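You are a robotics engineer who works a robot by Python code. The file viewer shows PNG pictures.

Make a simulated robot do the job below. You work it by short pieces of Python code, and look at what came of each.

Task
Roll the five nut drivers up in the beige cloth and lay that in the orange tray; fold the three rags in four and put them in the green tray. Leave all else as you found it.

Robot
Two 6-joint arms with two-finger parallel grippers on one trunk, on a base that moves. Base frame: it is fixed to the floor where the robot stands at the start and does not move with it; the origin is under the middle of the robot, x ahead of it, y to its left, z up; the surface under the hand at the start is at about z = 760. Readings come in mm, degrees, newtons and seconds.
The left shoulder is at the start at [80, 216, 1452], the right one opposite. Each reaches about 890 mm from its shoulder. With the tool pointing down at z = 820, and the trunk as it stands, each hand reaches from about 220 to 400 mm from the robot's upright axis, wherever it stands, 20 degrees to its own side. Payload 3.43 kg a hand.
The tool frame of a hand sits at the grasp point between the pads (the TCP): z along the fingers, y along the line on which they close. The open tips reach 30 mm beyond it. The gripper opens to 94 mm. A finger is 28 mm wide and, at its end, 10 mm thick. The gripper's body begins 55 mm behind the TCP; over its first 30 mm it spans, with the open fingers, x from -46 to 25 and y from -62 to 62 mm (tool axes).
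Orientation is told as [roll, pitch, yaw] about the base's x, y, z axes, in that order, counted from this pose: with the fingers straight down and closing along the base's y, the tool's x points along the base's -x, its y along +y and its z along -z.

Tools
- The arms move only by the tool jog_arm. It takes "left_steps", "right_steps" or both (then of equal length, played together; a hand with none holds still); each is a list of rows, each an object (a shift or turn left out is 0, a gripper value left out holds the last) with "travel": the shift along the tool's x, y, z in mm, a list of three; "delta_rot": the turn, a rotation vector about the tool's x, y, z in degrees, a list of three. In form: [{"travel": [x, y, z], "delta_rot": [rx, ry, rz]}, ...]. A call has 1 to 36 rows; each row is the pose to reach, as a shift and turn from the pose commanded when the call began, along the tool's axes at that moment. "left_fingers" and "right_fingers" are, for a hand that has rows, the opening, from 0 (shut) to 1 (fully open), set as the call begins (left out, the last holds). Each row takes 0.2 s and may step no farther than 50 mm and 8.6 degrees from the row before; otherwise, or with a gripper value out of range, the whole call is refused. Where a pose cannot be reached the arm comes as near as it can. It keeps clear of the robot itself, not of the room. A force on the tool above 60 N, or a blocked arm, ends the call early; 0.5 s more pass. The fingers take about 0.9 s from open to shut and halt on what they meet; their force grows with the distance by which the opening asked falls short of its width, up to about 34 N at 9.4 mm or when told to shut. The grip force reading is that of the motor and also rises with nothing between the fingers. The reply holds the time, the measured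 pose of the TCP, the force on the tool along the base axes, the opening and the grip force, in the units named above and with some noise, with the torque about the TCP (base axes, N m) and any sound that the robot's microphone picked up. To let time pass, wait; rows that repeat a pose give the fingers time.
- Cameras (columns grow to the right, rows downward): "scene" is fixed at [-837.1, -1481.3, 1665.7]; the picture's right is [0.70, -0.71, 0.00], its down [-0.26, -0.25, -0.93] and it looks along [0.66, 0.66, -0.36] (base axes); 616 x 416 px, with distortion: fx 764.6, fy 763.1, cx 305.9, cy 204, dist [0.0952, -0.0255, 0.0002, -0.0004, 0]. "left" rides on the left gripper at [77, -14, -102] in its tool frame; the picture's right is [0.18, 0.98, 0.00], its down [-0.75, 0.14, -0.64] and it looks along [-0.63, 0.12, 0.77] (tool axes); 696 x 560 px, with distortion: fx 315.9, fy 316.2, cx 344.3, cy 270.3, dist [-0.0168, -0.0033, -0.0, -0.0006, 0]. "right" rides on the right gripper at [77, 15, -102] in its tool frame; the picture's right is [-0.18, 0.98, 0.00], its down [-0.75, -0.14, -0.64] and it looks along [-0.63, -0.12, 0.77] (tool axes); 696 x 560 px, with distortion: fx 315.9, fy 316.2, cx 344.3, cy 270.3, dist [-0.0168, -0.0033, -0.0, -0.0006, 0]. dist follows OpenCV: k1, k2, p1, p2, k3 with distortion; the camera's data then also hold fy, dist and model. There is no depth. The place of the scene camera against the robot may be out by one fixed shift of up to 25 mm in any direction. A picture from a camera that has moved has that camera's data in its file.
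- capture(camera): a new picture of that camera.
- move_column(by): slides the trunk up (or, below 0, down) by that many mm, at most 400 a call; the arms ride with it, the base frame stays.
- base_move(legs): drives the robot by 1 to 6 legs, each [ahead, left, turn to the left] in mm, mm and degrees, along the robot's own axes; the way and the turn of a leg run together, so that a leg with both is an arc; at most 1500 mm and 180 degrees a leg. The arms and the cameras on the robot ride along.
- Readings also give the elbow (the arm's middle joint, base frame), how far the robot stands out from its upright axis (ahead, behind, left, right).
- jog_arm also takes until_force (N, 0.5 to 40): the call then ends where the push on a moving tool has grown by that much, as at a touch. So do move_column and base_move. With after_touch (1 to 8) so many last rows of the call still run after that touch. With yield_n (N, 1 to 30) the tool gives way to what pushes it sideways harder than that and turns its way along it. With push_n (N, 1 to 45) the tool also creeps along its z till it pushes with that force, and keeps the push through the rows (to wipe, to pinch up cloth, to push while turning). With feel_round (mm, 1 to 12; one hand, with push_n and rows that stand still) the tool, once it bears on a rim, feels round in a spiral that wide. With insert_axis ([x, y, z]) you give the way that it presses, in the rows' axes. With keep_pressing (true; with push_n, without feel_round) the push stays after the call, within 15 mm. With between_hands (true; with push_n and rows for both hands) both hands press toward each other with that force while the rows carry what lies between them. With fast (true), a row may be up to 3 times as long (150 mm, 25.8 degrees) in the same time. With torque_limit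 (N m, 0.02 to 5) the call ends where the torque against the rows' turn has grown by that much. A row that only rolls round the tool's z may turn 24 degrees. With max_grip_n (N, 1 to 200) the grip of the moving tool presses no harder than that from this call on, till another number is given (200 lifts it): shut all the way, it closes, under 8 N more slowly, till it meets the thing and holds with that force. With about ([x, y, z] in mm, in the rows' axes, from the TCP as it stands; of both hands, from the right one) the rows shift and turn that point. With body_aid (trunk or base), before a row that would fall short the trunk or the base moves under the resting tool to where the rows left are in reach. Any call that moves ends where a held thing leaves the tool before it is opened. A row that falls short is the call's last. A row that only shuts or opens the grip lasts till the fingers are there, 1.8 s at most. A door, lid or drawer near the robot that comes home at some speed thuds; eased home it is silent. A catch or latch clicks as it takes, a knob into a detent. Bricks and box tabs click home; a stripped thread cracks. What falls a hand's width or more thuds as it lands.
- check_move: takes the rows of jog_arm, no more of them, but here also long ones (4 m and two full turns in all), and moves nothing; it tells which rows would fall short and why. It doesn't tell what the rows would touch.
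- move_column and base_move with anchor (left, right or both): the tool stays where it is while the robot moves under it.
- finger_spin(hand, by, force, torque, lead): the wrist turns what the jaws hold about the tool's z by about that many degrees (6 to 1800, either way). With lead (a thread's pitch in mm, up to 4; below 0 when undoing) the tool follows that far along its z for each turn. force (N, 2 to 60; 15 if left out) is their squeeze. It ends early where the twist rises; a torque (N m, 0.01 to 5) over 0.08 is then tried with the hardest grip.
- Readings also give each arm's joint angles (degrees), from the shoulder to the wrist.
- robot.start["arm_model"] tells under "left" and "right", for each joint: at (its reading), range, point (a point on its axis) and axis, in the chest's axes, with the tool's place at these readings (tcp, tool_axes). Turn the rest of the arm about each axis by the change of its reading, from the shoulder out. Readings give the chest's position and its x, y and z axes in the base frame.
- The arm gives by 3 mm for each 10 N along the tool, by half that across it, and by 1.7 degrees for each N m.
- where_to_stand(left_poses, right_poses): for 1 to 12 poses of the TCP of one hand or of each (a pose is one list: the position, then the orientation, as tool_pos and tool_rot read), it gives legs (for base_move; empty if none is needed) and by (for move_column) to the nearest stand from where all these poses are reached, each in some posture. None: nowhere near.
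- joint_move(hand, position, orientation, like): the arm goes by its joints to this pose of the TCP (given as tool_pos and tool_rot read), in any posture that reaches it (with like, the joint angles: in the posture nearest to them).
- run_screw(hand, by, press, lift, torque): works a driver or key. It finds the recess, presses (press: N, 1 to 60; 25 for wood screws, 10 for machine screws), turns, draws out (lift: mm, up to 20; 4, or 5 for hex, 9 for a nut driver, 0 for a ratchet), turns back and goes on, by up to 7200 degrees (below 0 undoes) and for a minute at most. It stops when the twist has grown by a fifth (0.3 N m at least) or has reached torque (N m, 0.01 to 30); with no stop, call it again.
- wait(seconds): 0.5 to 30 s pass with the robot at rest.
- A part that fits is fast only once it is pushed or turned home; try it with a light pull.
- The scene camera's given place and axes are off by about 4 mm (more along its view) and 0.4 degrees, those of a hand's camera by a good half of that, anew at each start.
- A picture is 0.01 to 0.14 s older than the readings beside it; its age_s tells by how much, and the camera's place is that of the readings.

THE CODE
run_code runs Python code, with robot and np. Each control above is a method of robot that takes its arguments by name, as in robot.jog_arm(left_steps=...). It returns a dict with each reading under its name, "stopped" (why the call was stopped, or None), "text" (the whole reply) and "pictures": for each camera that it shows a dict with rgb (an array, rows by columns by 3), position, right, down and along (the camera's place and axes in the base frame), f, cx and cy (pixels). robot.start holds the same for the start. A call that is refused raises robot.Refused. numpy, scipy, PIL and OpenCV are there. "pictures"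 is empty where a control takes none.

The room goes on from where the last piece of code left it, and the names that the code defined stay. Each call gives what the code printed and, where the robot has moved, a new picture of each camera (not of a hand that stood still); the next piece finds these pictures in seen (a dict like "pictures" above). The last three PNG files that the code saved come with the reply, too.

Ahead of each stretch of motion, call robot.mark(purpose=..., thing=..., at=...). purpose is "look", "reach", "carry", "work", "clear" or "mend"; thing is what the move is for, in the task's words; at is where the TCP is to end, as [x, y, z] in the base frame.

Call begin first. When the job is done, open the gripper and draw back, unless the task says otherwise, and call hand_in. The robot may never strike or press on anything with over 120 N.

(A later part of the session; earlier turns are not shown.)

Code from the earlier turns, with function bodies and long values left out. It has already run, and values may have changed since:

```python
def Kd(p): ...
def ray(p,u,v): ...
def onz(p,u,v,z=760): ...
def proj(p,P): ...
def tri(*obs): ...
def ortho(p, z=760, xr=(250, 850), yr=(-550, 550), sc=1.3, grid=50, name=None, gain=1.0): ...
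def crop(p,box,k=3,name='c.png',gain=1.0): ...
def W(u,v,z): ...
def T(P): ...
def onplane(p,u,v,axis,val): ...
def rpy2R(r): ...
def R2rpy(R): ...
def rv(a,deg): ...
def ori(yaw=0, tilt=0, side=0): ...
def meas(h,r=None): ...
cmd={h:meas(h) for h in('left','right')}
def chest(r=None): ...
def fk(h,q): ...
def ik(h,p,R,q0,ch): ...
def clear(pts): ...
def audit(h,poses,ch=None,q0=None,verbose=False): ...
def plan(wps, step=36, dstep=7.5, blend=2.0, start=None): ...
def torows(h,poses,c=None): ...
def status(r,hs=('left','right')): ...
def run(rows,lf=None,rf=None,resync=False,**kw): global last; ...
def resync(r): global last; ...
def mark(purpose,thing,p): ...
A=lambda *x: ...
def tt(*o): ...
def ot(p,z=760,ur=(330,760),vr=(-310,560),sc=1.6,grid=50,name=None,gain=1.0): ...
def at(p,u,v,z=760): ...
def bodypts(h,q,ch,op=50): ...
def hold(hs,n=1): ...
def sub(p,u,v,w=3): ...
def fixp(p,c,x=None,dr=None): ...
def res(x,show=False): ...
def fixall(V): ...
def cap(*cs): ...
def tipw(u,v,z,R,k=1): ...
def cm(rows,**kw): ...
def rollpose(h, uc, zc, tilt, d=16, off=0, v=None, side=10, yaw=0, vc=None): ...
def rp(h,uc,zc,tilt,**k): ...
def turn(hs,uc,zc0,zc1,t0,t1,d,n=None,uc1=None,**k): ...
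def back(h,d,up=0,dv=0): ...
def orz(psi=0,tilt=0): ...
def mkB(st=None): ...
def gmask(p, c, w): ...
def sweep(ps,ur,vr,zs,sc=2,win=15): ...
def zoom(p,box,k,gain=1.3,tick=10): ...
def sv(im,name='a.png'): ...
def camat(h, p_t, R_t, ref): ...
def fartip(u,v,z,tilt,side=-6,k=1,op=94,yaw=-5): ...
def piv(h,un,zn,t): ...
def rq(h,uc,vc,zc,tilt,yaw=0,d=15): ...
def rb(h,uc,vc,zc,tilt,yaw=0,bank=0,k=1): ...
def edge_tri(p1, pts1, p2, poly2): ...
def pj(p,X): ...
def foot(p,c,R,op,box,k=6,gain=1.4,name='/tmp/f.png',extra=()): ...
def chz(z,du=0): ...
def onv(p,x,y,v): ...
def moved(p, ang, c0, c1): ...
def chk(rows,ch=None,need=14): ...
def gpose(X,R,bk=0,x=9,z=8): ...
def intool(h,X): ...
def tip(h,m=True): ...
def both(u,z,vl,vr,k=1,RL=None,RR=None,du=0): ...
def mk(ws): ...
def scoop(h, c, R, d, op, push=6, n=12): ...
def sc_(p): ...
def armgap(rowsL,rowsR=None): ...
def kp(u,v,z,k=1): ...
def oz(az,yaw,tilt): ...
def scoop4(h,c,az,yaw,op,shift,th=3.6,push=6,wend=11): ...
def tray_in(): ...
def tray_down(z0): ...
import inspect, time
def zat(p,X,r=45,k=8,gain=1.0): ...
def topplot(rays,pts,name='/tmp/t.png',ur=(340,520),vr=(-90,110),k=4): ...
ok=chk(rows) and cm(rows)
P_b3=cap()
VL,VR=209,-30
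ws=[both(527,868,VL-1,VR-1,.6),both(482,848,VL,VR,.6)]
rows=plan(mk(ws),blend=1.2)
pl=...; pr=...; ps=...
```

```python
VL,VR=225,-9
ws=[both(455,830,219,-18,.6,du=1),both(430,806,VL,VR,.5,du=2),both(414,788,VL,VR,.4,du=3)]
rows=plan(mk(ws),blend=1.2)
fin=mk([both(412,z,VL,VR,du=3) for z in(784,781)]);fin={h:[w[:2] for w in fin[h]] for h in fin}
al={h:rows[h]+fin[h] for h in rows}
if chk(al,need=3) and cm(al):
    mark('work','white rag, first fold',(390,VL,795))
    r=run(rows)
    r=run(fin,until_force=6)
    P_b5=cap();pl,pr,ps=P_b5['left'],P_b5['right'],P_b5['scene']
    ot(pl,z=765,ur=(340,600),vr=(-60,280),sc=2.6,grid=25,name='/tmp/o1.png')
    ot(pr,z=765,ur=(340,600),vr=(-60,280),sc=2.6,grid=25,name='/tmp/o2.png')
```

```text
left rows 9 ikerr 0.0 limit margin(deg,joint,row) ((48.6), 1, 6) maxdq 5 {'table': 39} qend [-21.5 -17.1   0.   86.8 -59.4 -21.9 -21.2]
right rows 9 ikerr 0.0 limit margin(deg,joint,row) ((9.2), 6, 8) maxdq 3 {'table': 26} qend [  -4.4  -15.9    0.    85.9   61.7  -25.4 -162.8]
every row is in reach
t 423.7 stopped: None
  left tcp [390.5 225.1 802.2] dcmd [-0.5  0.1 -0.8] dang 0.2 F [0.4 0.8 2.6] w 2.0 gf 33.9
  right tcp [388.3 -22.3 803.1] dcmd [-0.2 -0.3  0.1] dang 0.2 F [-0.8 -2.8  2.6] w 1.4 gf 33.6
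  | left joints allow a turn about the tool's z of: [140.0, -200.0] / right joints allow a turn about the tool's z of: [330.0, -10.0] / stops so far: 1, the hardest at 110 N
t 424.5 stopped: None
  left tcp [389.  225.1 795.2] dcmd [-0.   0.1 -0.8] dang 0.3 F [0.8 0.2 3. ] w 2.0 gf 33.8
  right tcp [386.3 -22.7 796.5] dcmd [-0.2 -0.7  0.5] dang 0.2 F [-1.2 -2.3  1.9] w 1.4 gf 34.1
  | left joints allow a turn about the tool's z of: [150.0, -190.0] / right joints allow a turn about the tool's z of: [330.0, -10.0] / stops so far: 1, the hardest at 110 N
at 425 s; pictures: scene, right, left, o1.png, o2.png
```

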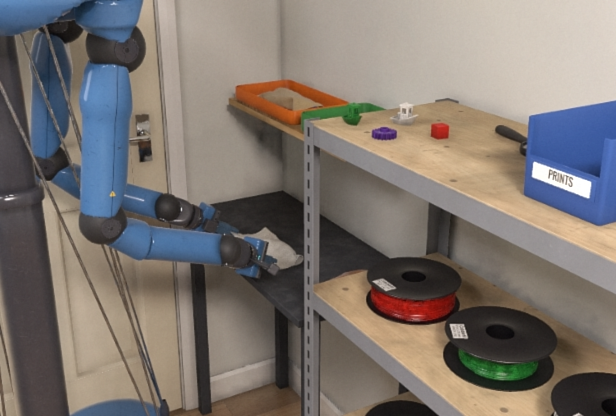

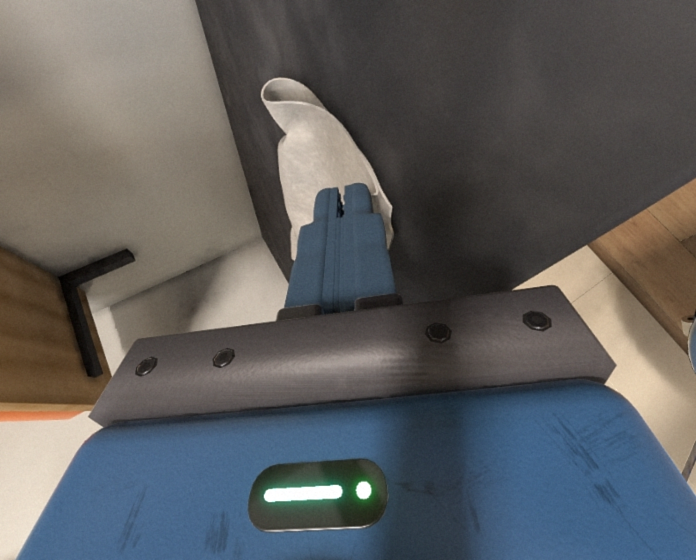

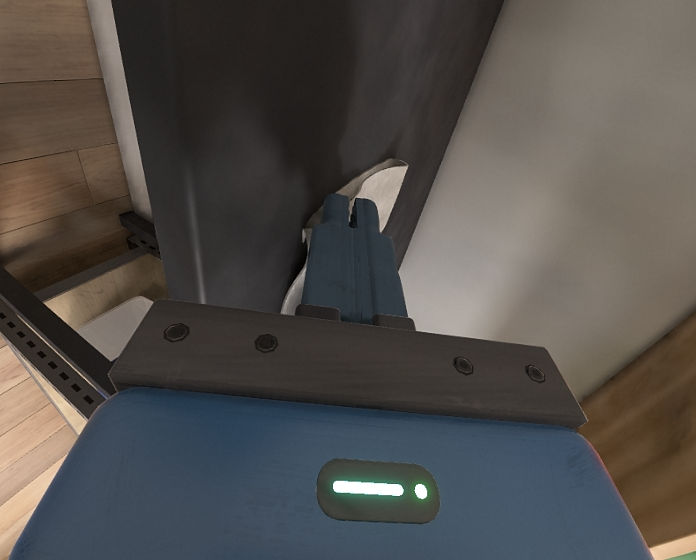

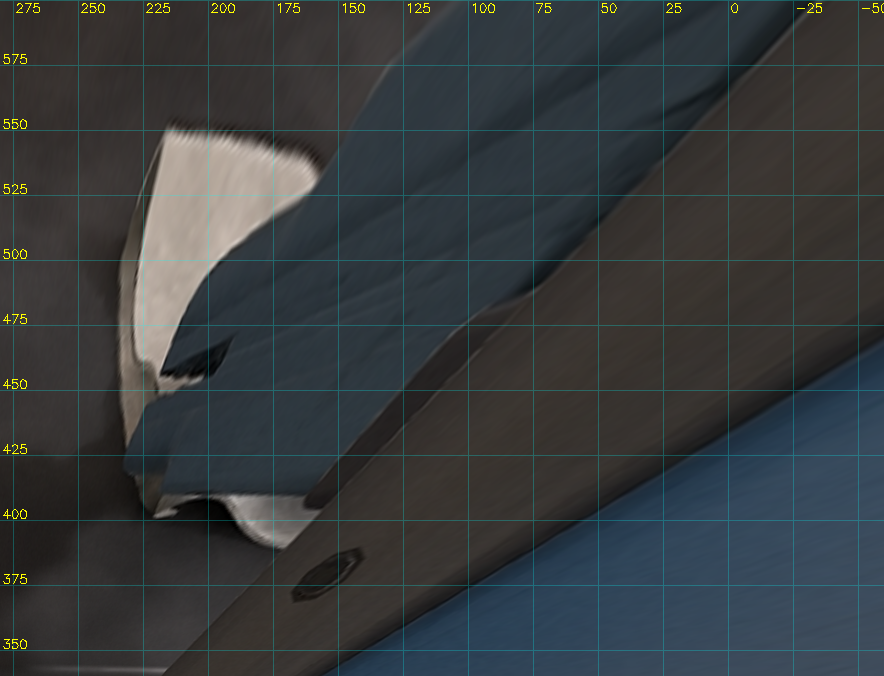

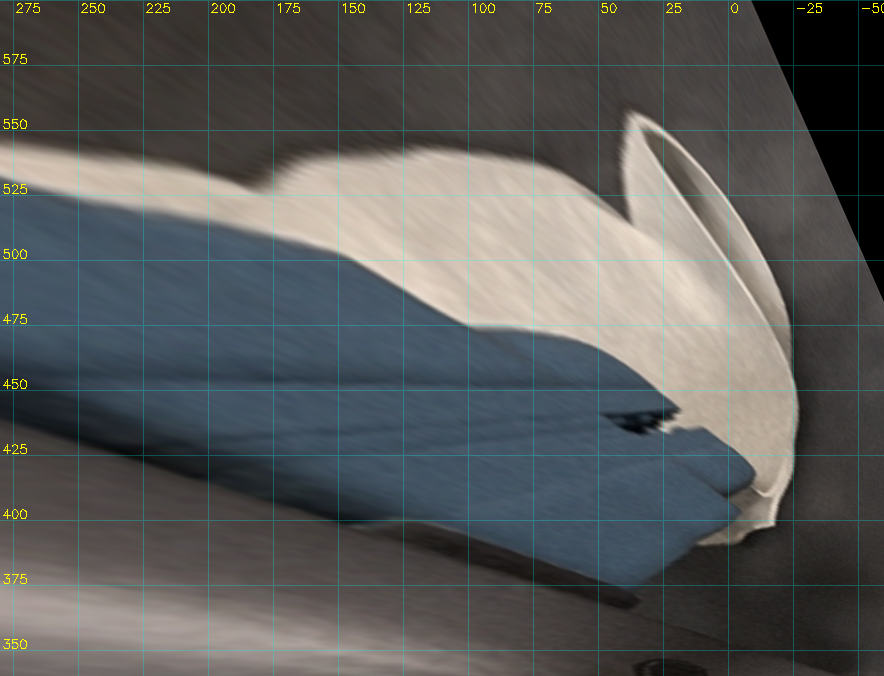

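```python
r0={h:[cmd[h][:2],(back(h,2),cmd[h][1]),(back(h,8,0),cmd[h][1]),(back(h,20,-2),cmd[h][1]),(back(h,36,0),cmd[h][1])] for h in('left','right')}
st={h:r0[h][-1] for h in r0}
r1=plan({'left':[tipw(372,250,850,ori(-90,48,-4)),tipw(400,335,960,ori(-90,18,-20))],'right':[tipw(372,-10,850,oz(22,65,45)),tipw(420,95,920,ori(0,10))]},start=st,blend=2)
rows={h:r0[h]+r1[h] for h in r0}
if chk(rows,need=10) and cm(rows) and armgap(rows['left'],rows['right'])>60:
    mark('clear','white rag, folded once',(415,95,950))
    run(rows,lf=17,rf=17,max_grip_n=200)
    P_b6=cap();pl,pr,ps=P_b6['left'],P_b6['right'],P_b6['scene']
    ot(pl,z=765,ur=(340,600),vr=(-60,280),sc=2.6,grid=25,name='/tmp/o1.png')
    ot(pr,z=765,ur=(340,600),vr=(-60,280),sc=2.6,grid=25,name='/tmp/o2.png')
```

```text
left rows 24 ikerr 0.0 limit margin(deg,joint,row) ((6.4), 5, 23) maxdq 14 {'lwall': 59, 'handle': 32, 'table': 39} qend [  19.5    1.4    0.   119.4   26.2 -108.6 -101.2]
right rows 24 ikerr 0.0 limit margin(deg,joint,row) ((8.8), 6, 3) maxdq 23 {'table': 26} qend [ -31.4   14.1    0.    99.6   -5.3 -105.    29.3]
every row is in reach
t 430.2 stopped: None
  left tcp [392.8 345.6 986.4] dcmd [ 1.5  0.4 -0.4] dang 0.3 F [-1.5  0.5  2.5] w 16.8 gf 0.1
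  right tcp [414.3  95.3 949.5] dcmd [-0.5  0.3 -0. ] dang 0.4 F [ 0.4 -0.3  0.2] w 17.4 gf 0.1
  | left joints allow a turn about the tool's z of: [70.0, -270.0] / right joints allow a turn about the tool's z of: [140.0, -200.0] / stops so far: 1, the hardest at 110 N
at 430 s; pictures: scene, right, left, o1.png, o2.png
```

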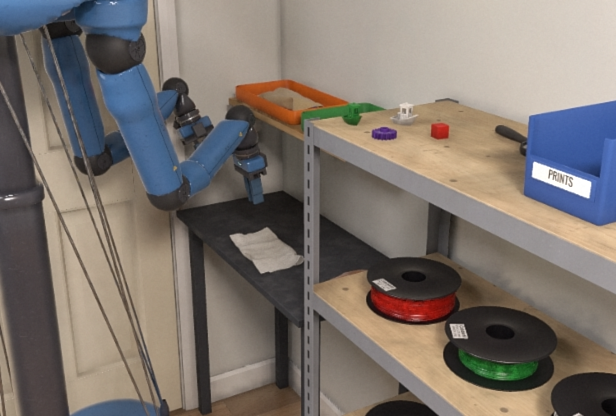

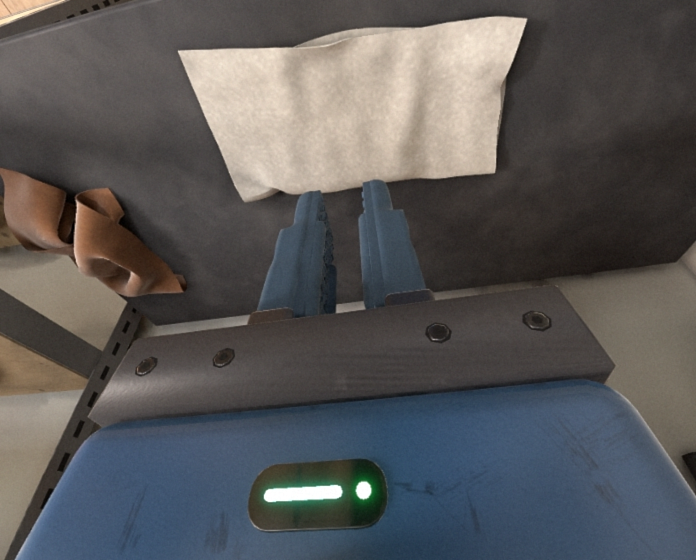

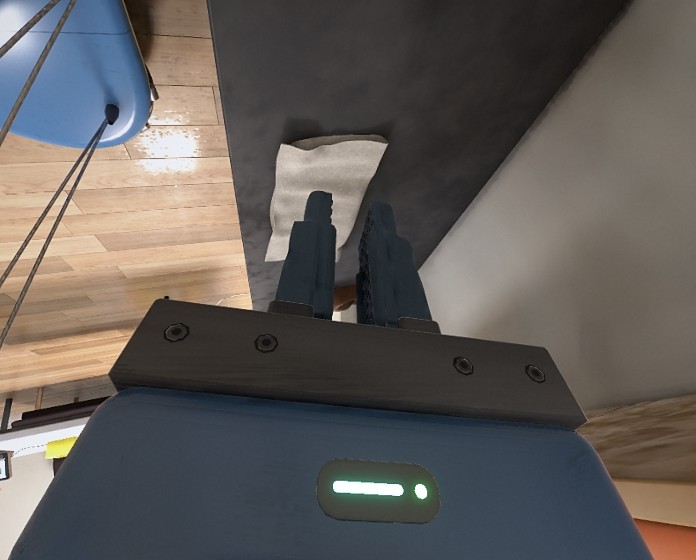

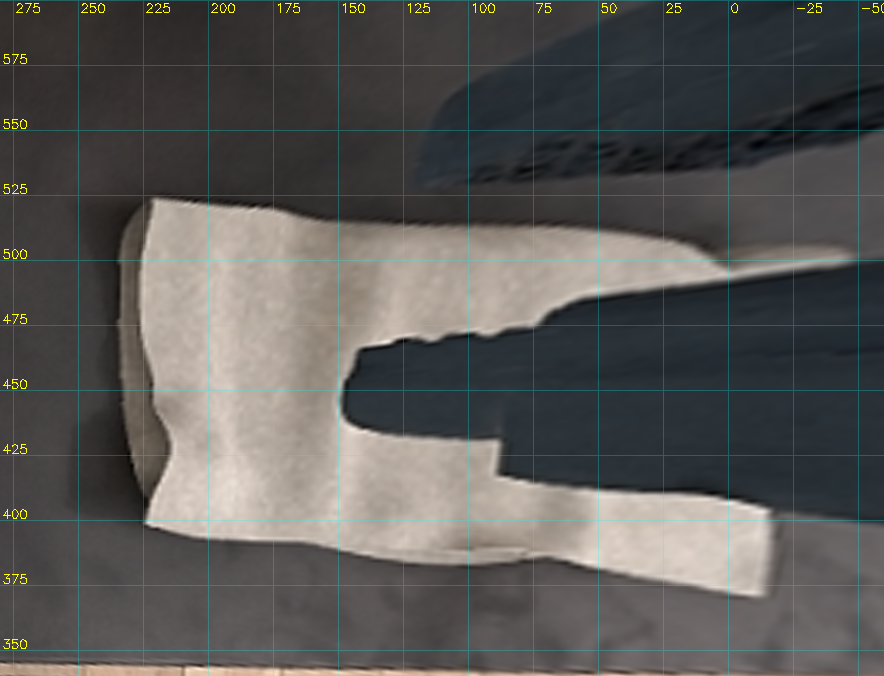

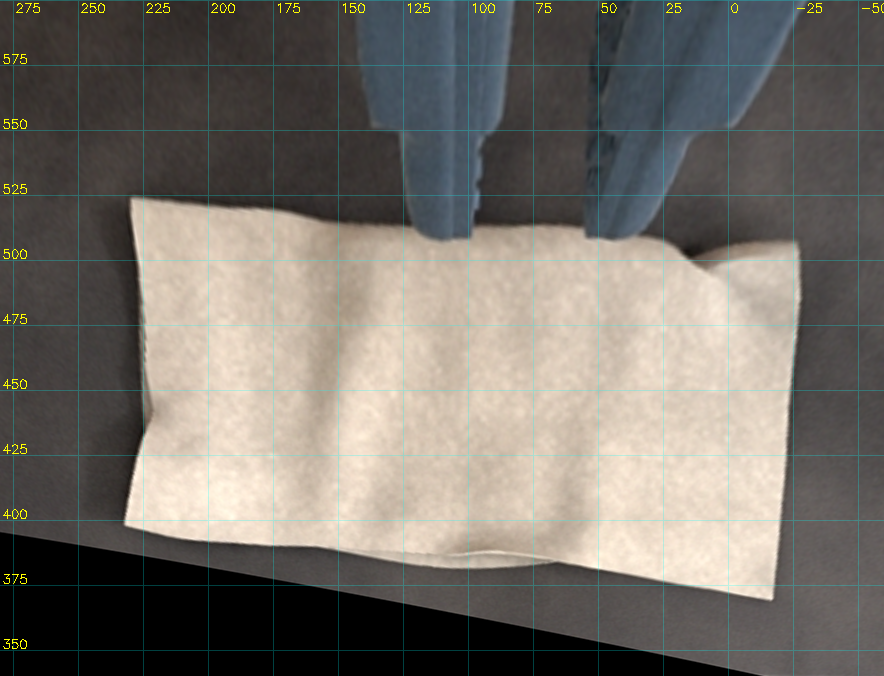

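```python
pl,pr=P_b6['left'],P_b6['right']
sv(zoom(pr,(440,0,560,190),5,1.5),'/tmp/a.png');sv(zoom(pl,(260,115,410,185),6,1.5),'/tmp/b.png')
op2=41;c2=A(461,238-op2/2,761)
Rs=oz(-91,91,3.5)
st={'right':(cmd['right'][0]-A(0,0,65),cmd['right'][1])}
r2=plan({'right':[tipw(455,200,815,ori(0,2,-2)),tipw(c2[0],c2[1],795,Rs,.6)]},start=st)
audit('right',r2['right']+[tipw(c2[0],c2[1],760,Rs)[:2]],chz(1335))
print(Rs.round(2))
```

```text
right rows 8 ikerr 0.0 limit margin(deg,joint,row) (np.float64(10.3), 5, 0) maxdq 11 {'shelf': 44} qend [-38.8  42.3   0.   36.6  -2.7 -81.1  39. ]
[[-1.  -0.  -0. ]
 [ 0.   1.  -0.1]
 [ 0.  -0.1 -1. ]]
at 430 s; pictures: a.png, b.png
```

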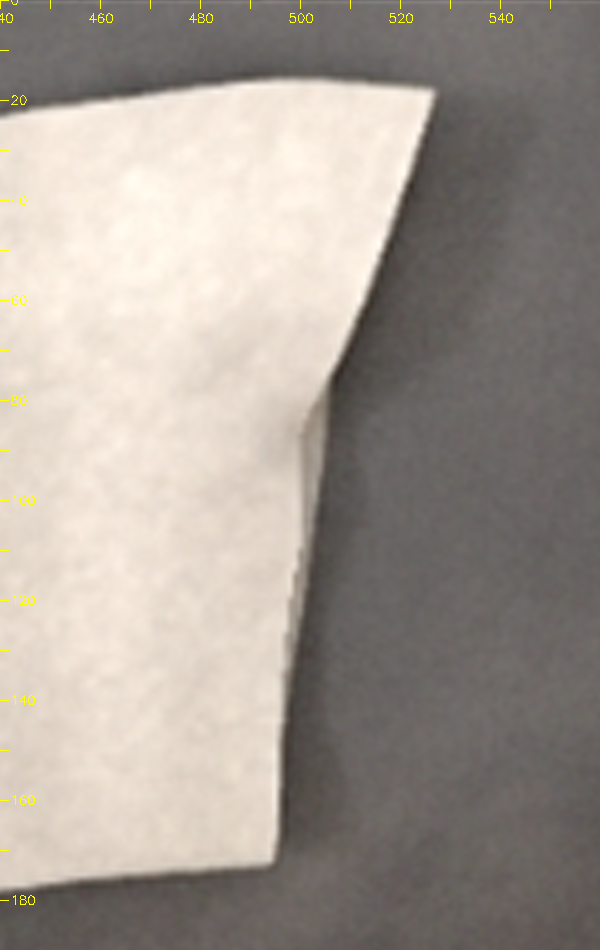

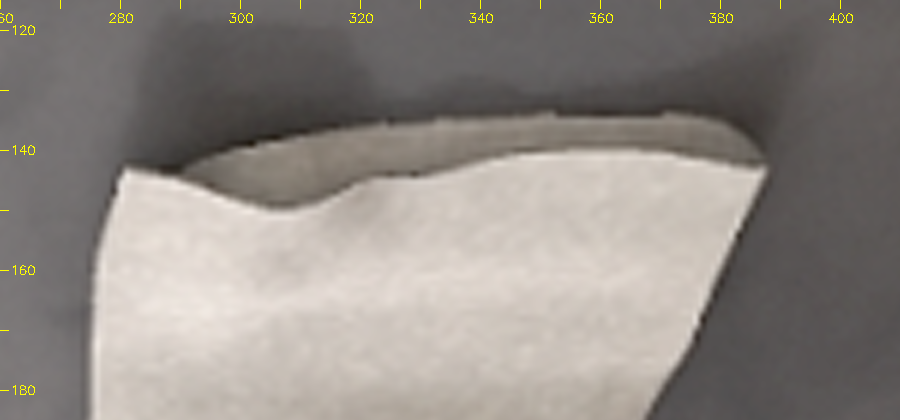

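```python
print(at(pr,503,105,761),at(pl,345,134,761),at(pl,330,135,761))
mark('reach','white rag, left end of the strip',(c2[0],c2[1],791))
r=robot.move_column(by=-65);resync(r)
r2=plan({'right':[tipw(455,200,815,ori(0,2,-2)),tipw(c2[0],c2[1],790,Rs,.6)]})
g=armgap(None,r2['right']);print('gap',g)
if chk(r2) and cm(r2) and g>20:
    run(r2,rf=op2)
    P_b7=cap('right')
    foot(P_b7['right'],c2,Rs,op2,(230,80,450,290),k=4,gain=1.2)
```

```text
[459.2 227.7 761. ] [470.1 231.4 761. ] [452.9 230.4 761. ]
t 431.6 stopped: None
  left tcp [393.  346.2 921.8] dcmd [0. 0. 0.] dang 0.0 F [-1.2  0.2  3.6] w 16.8 gf 0.0
  right tcp [414.6  95.1 884.9] dcmd [0. 0. 0.] dang 0.0 F [-0.  -1.8 -0.8] w 17.4 gf 0.1
  | stops so far: 1, the hardest at 110 N
  base [-64.4  88. ] -15.3 chest [ -67.4   89.1 1335.7]
gap 64
right rows 7 ikerr 0.0 limit margin(deg,joint,row) ((10.1), 5, 0) maxdq 11 {'shelf': 46} qend [-38.8  39.9   0.   46.5  -2.7 -88.6  38.7]
every row is in reach
t 433.3 stopped: None
  right tcp [460.  219.  820.2] dcmd [-1.  -0.3  0.3] dang 0.3 F [ 0.6 -1.1  1. ] w 41.5 gf 0.1
  | right joints allow a turn about the tool's z of: [130.0, -210.0] / stops so far: 1, the hardest at 110 N
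at 433 s; pictures: scene, right, left, f.png
```

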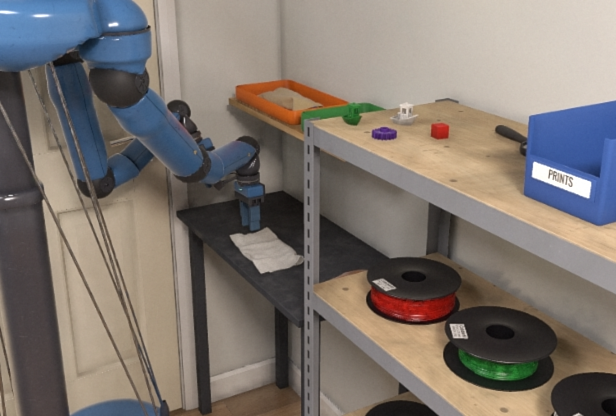

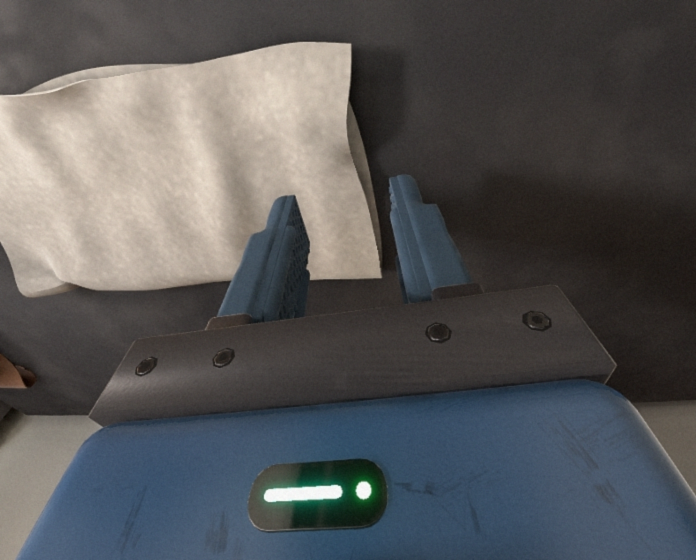

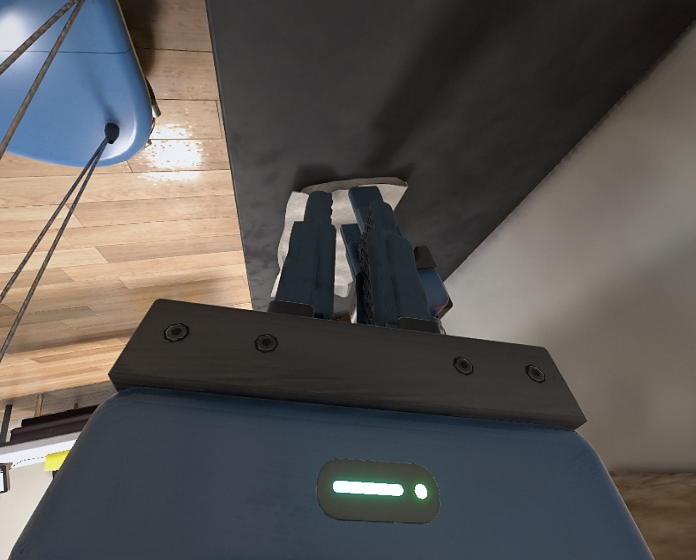

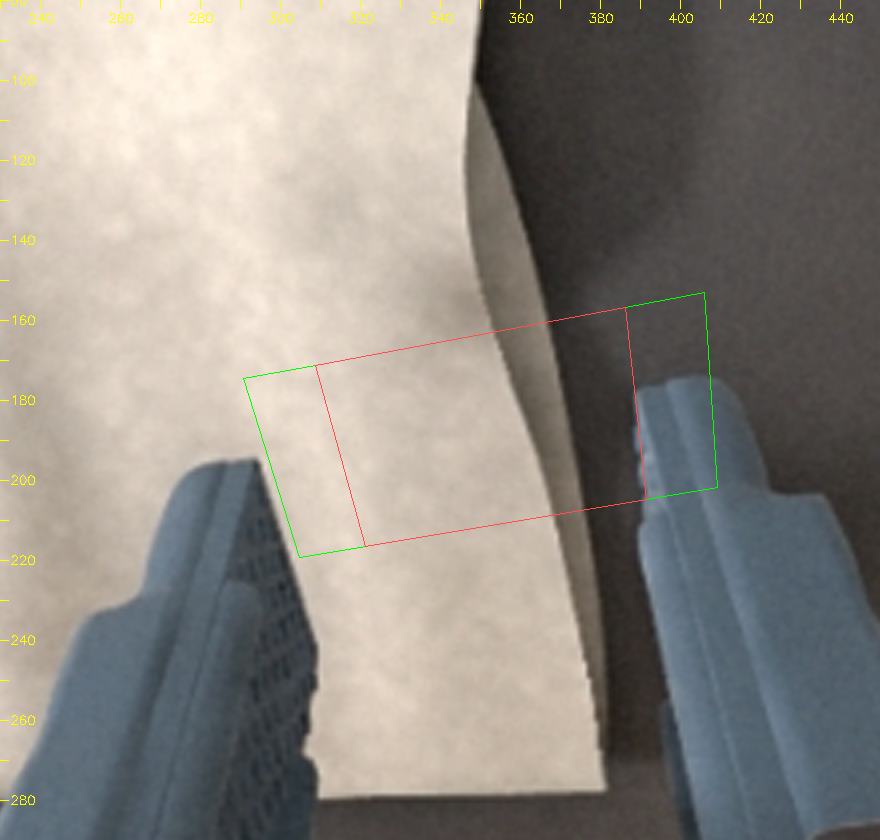

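```python
scoop4('right',c2+A(0,-1,0),-91,91,op2,17.5,th=2.9,push=6,wend=5)
P_b8=cap('right','left');crop(P_b8['right'],(220,60,460,320),3.5,'/tmp/c.png')
print(tip('right'))
```

```text
t 434.1 stopped: None
  right tcp [460.7 218.5 808.1] dcmd [-0.3  0.3  0.1] dang 0.4 F [ 0.1 -0.6  0. ] w 41.5 gf 0.1
  | right joints allow a turn about the tool's z of: [130.0, -210.0] / stops so far: 1, the hardest at 110 N
t 435.2 stopped: None
  right tcp [460.9 218.1 793.9] dcmd [-0.1 -0.1  0.4] dang 0.4 F [ 0.9 -2.3  2.1] w 41.5 gf 0.0
  | right joints allow a turn about the tool's z of: [130.0, -210.0] / stops so far: 1, the hardest at 110 N
t 436.2 stopped: None
  right tcp [461.1 218.1 791.1] dcmd [ 0.  -0.1 -2.4] dang 0.4 F [ 0.4 -1.9  5.9] w 41.5 gf 0.1
  | right joints allow a turn about the tool's z of: [130.0, -210.0] / stops so far: 1, the hardest at 110 N
t 439.6 stopped: None
  right tcp [460.8 205.2 791. ] dcmd [-0.2  1.5  0.2] dang 0.4 F [0.8 2.5 5.3] w 5.2 gf 20.8
  | right joints allow a turn about the tool's z of: [130.0, -210.0] / stops so far: 1, the hardest at 110 N
[460.8 200.5 761.4]
at 440 s; pictures: scene, right, c.png
```

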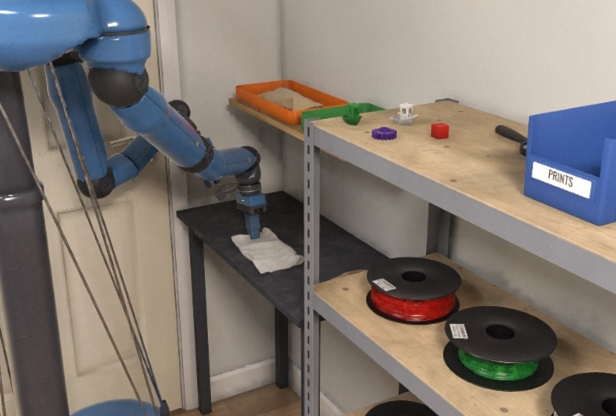

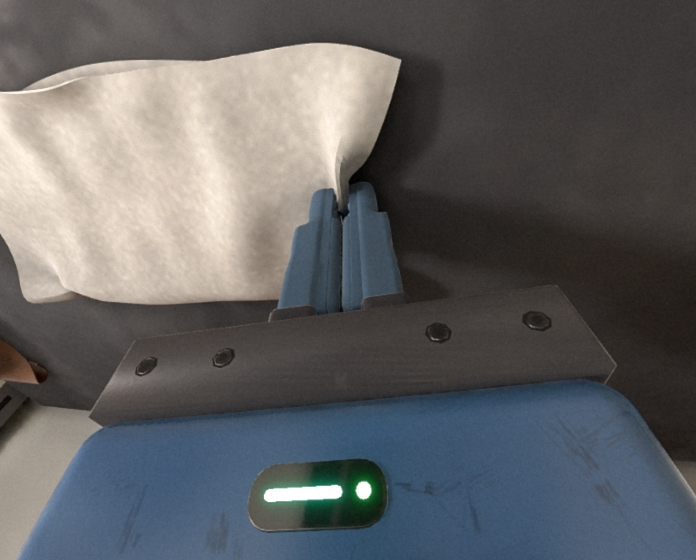

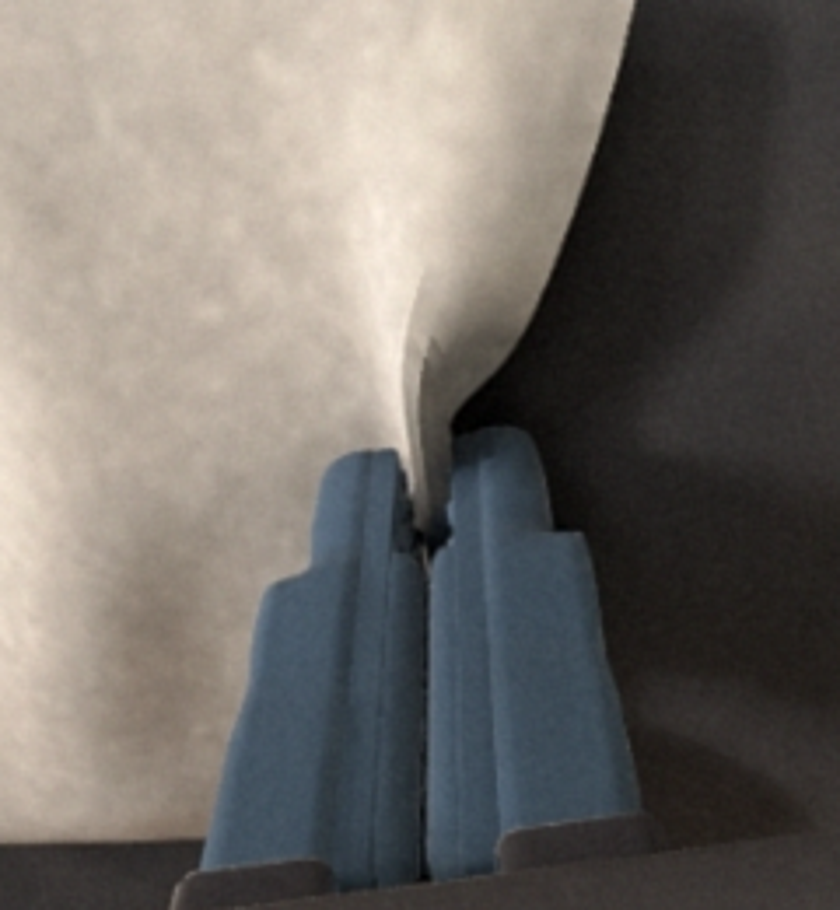

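```python
sv(zoom(P_b8['left'],(270,150,430,240),6,1.5),'/tmp/a.png')
sv(zoom(P_b8['right'],(310,120,400,230),9,1.2),'/tmp/b.png')
```

```text
at 440 s; pictures: a.png, b.png
```

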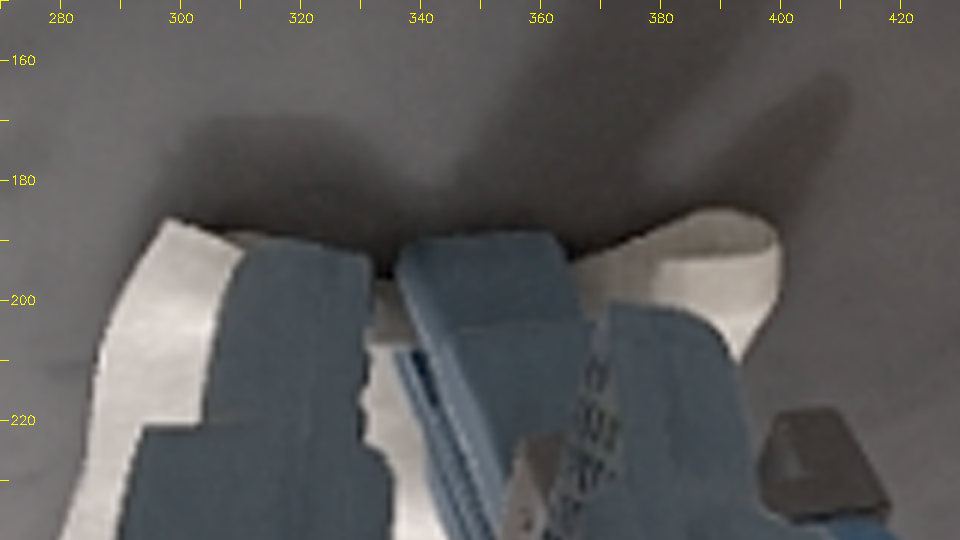

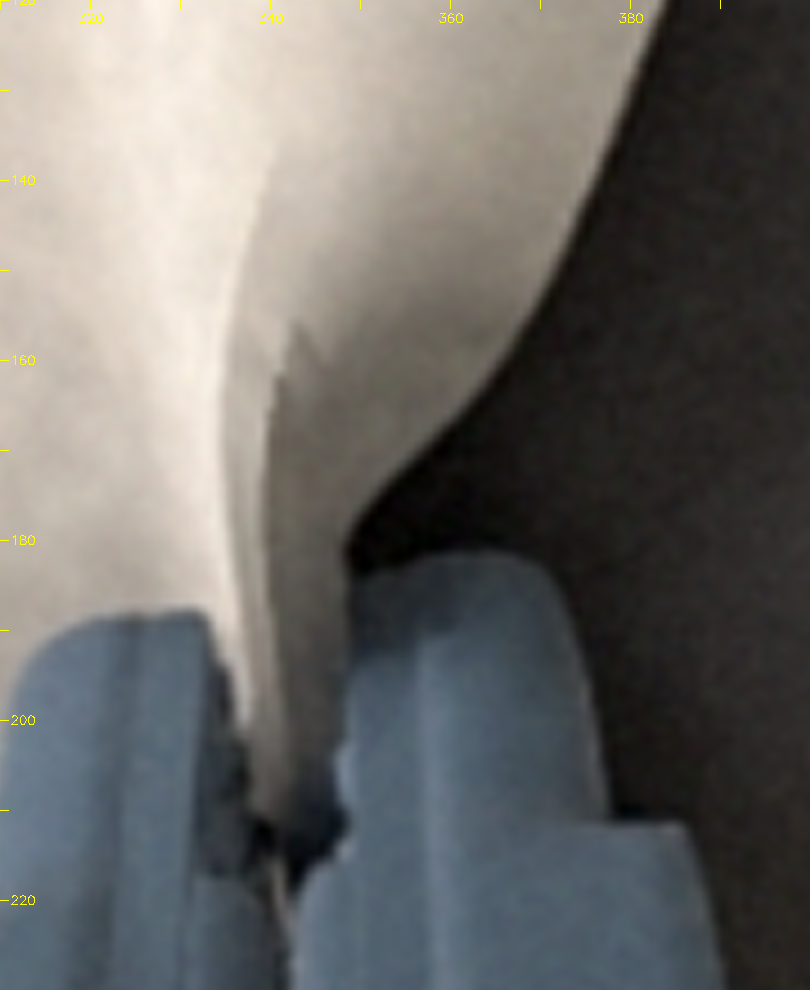

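```python
def Rf(side,yaw=0): return rv([0,0,1],yaw)@ori(0,0,side)
rows=plan({'right':[tipw(460,194,790,Rf(-3),.5),tipw(457,165,823,Rf(2,-1),.6),tipw(453,115,838,Rf(15,-2),.7)]},blend=1.5)
if chk(rows,need=-3) and cm(rows):
    mark('work','white rag, second fold',(444,-12,798))
    run(rows,rf=0,max_grip_n=25)
    P_b9=cap();crop(P_b9['scene'],(200,190,330,290),6,'/tmp/s.png')
```

```text
right rows 8 ikerr 0.0 limit margin(deg,joint,row) ((14.9), 5, 7) maxdq 10 {'shelf': 29, 'trays': 53, 'gtray': 51, 'gL': 51} qend [ -22.6   20.4    0.    86.3   13.9 -100.1   27.6]
every row is in reach
t 441.6 stopped: None
  right tcp [451.9 105.8 866. ] dcmd [-0.8 -1.5 -1. ] dang 0.4 F [-0.5 -0.4  0.9] w 4.9 gf 19.6
  | right joints allow a turn about the tool's z of: [140.0, -200.0] / stops so far: 1, the hardest at 110 N
at 442 s; pictures: scene, right, s.png
```

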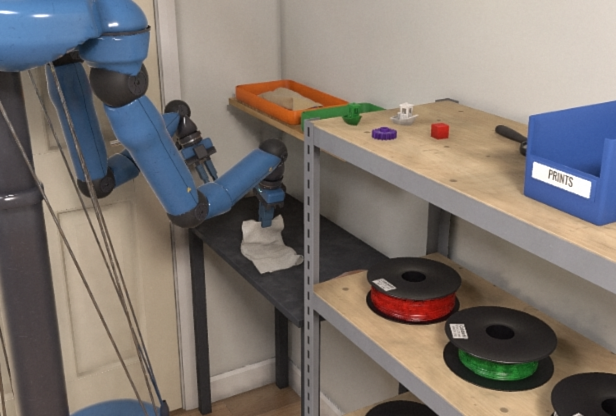

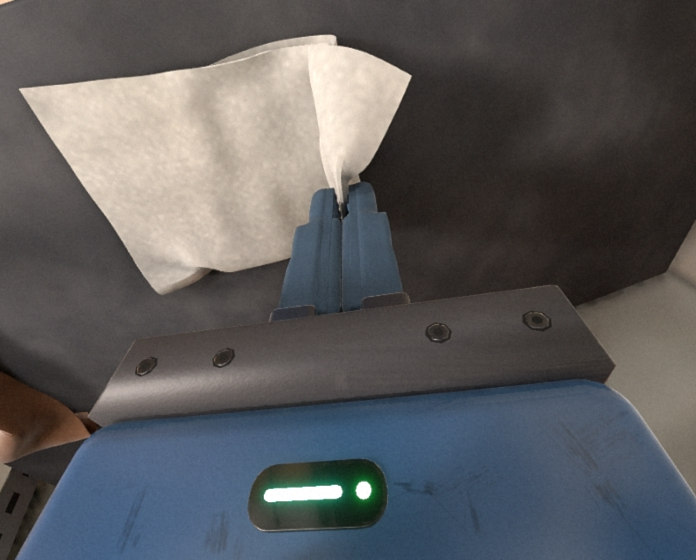

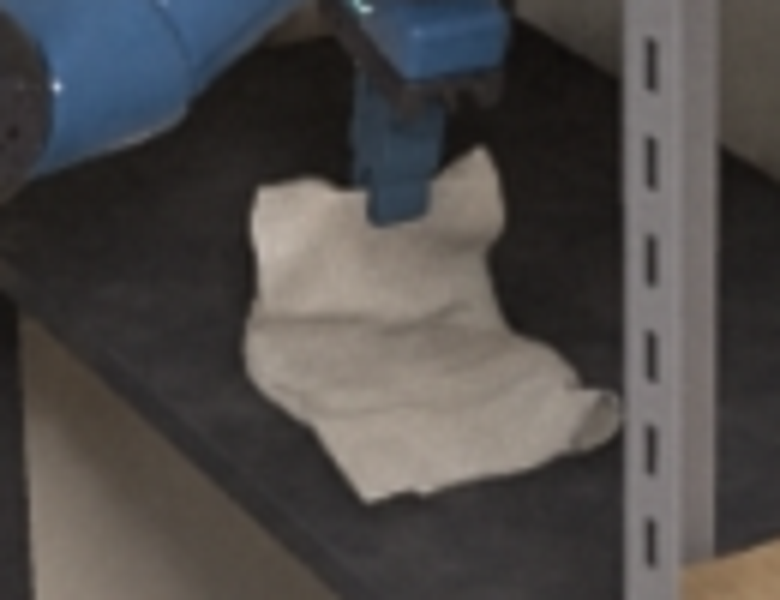

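```python
rows=plan({'right':[tipw(449,65,826,Rf(30,-3),.7),tipw(446,30,804,Rf(44,-4),.6),tipw(444,13,787,Rf(50,-4),.5)]},blend=1.5)
fin={'right':[tipw(444,11,z,Rf(50,-4))[:2] for z in(783,780)]}
al={'right':rows['right']+fin['right']}
if chk(al,need=3) and cm(al):
    run(rows)
    run(fin,until_force=6)
    P_c0=cap();crop(P_c0['scene'],(200,190,330,290),6,'/tmp/s.png')
    ot(P_c0['right'],z=765,ur=(340,560),vr=(-80,180),sc=3.2,grid=25,name='/tmp/o2.png')
    sv(zoom(P_c0['left'],(230,200,450,340),4,1.3),'/tmp/a.png')
```

```text
right rows 12 ikerr 0.0 limit margin(deg,joint,row) ((15.4), 5, 0) maxdq 5 {'shelf': 32, 'table': 39, 'gtray': 51, 'gL': 51} qend [  5.4  11.4   0.   75.1  50.  -89.   -3.8]
every row is in reach
t 444.1 stopped: None
  right tcp [441.5 -11.1 805.7] dcmd [-0.9 -1.2 -0.6] dang 0.4 F [-3.5 -1.3  0.5] w 4.6 gf 18.2
  | right joints allow a turn about the tool's z of: [170.0, -170.0] / stops so far: 1, the hardest at 110 N
t 444.9 stopped: None
  right tcp [441.6 -14.1 797.9] dcmd [-0.8 -2.2 -1.4] dang 0.4 F [-2.1 -1.6  1.1] w 4.6 gf 18.1
  | right joints allow a turn about the tool's z of: [170.0, -160.0] / stops so far: 1, the hardest at 110 N
at 445 s; pictures: scene, right, s.png, o2.png, a.png
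```

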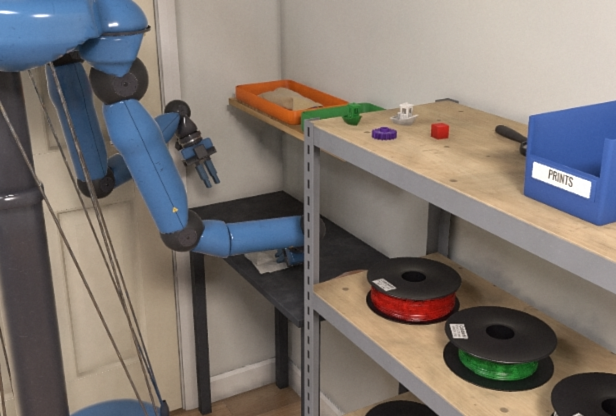

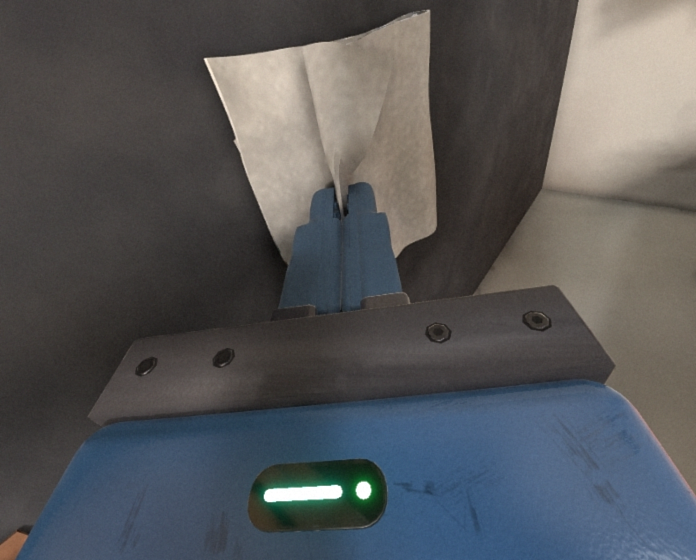

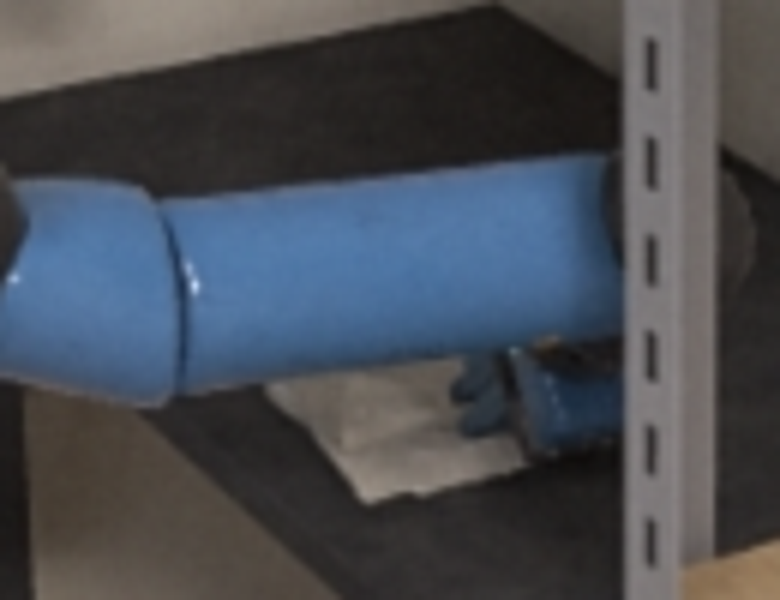

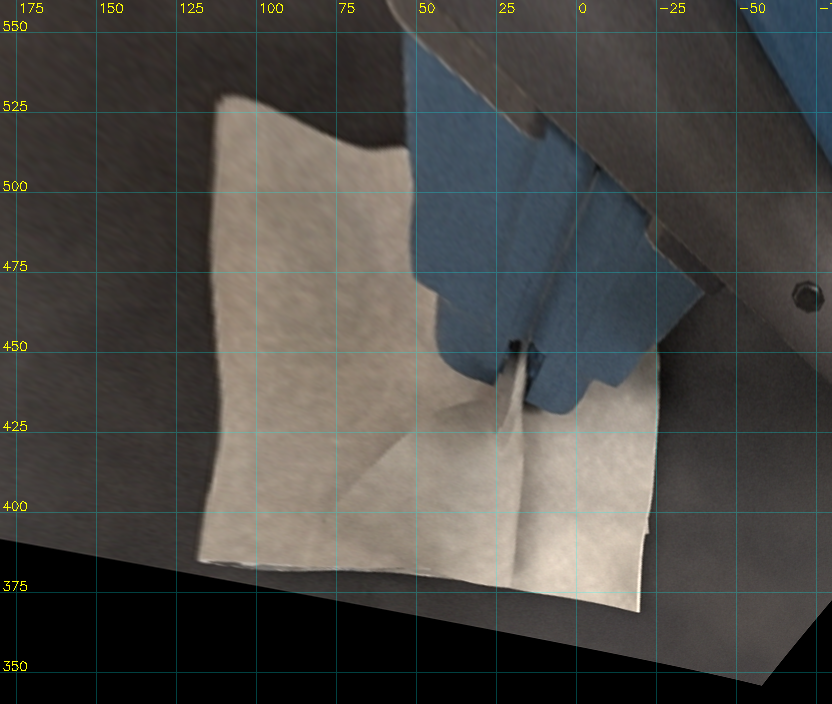

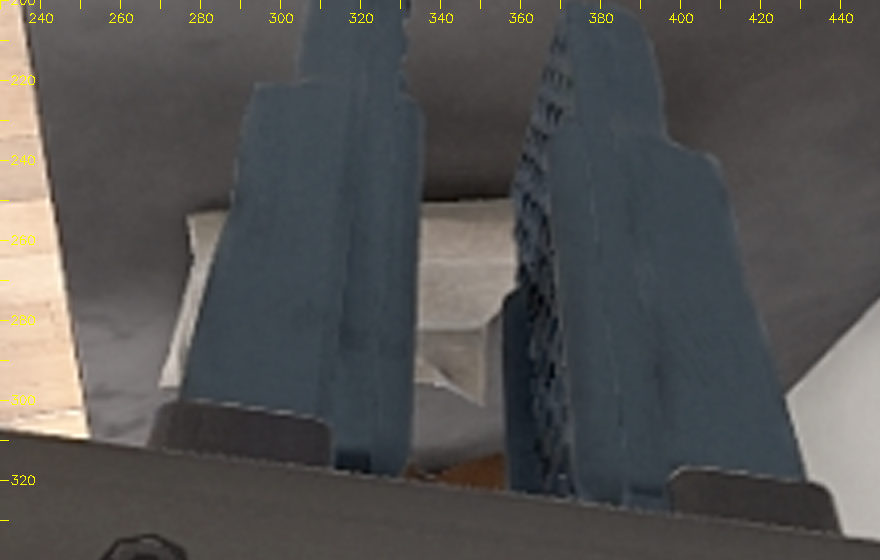

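```python
p,R_=cmd['right'][:2];y_=R_[:,1]
r0={'right':[(p+2*y_,R_),(p+5*y_,R_),(p+6*y_+A(0,-4,0),R_),(p+6*y_+A(0,-16,2),R_),(p+6*y_+A(0,-34,8),R_)]}
r1=plan({'right':[tipw(443,-42,815,Rf(32,-4)),tipw(443,-20,835,Rf(4,-4))]},start={'right':r0['right'][-1]},blend=1.5)
rows={'right':r0['right']+r1['right']}
if chk(rows) and cm(rows):
    mark('clear','white rag, folded in four',(443,-22,865))
    run(rows,rf=26,max_grip_n=200)
    P_c1=cap();crop(P_c1['scene'],(200,190,330,290),6,'/tmp/s.png')
    ot(P_c1['right'],z=767,ur=(340,560),vr=(-80,180),sc=3.2,grid=25,name='/tmp/o2.png')
    sv(zoom(P_c1['left'],(230,200,450,340),4,1.3),'/tmp/a.png')
```

```text
right rows 13 ikerr 0.0 limit margin(deg,joint,row) ((6.1), 5, 12) maxdq 7 {'shelf': 35, 'rack': 58, 'table': 40, 'gtray': 51} qend [ -12.1   14.9    0.    95.2    4.1 -108.9   17.3]
every row is in reach
t 447.7 stopped: None
  right tcp [442.1 -23.  864.3] dcmd [-0.7 -0.9 -0.6] dang 0.3 F [-0.1 -1.8  0.8] w 25.8 gf 0.1
  | right joints allow a turn about the tool's z of: [150.0, -190.0] / stops so far: 1, the hardest at 110 N
at 448 s; pictures: scene, right, s.png, o2.png, a.png
```

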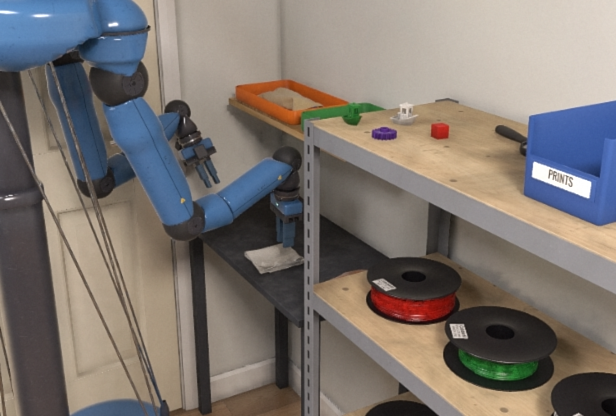

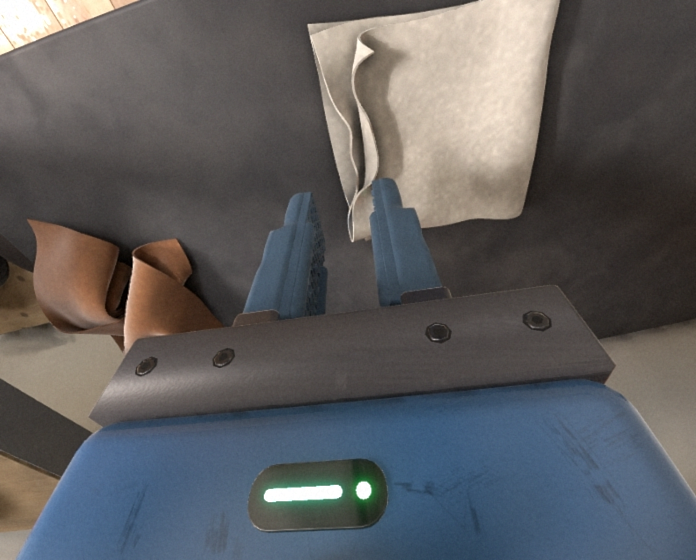

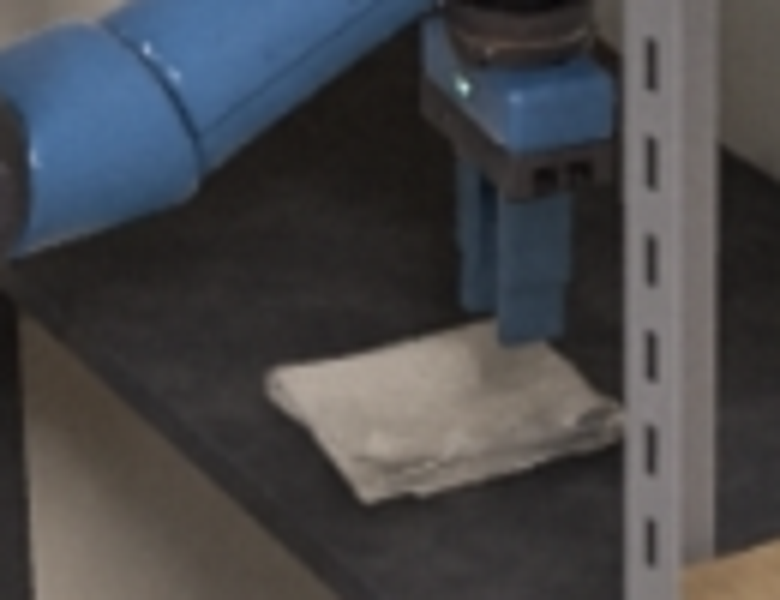

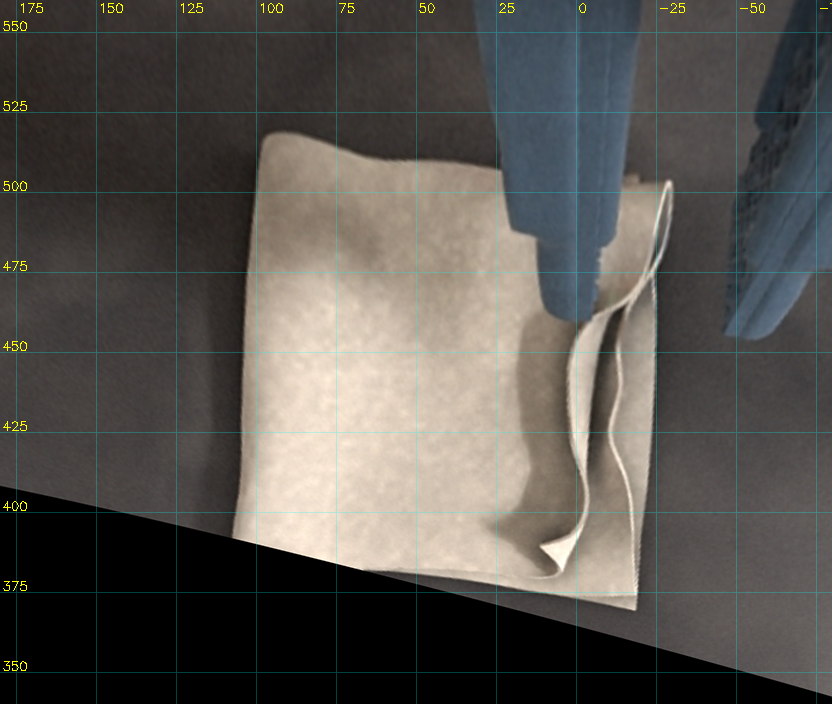

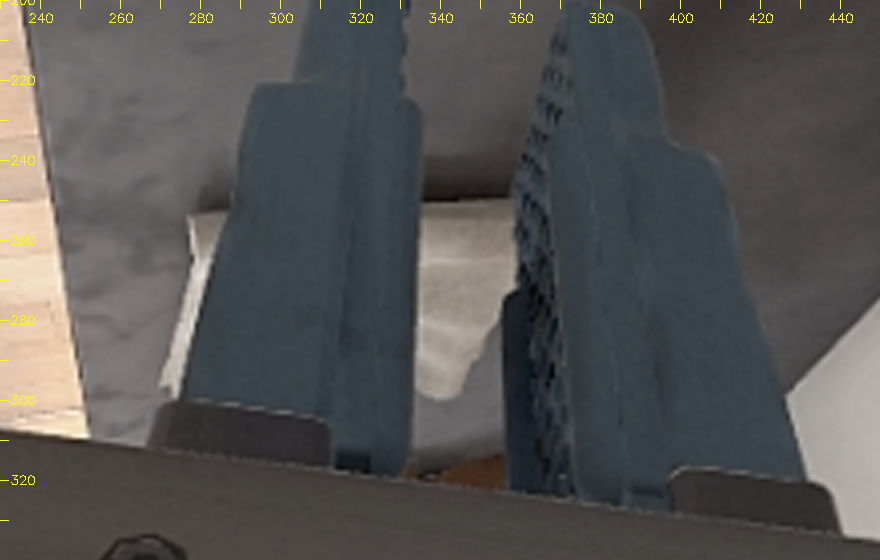

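```python
time.sleep(2)
P_c2=cap();sv(zoom(P_c2['right'],(280,0,460,260),4,1.0),'/tmp/a.png');crop(P_c2['scene'],(230,230,320,285),10,'/tmp/s.png')
```

```text
at 448 s; pictures: a.png, s.png
```

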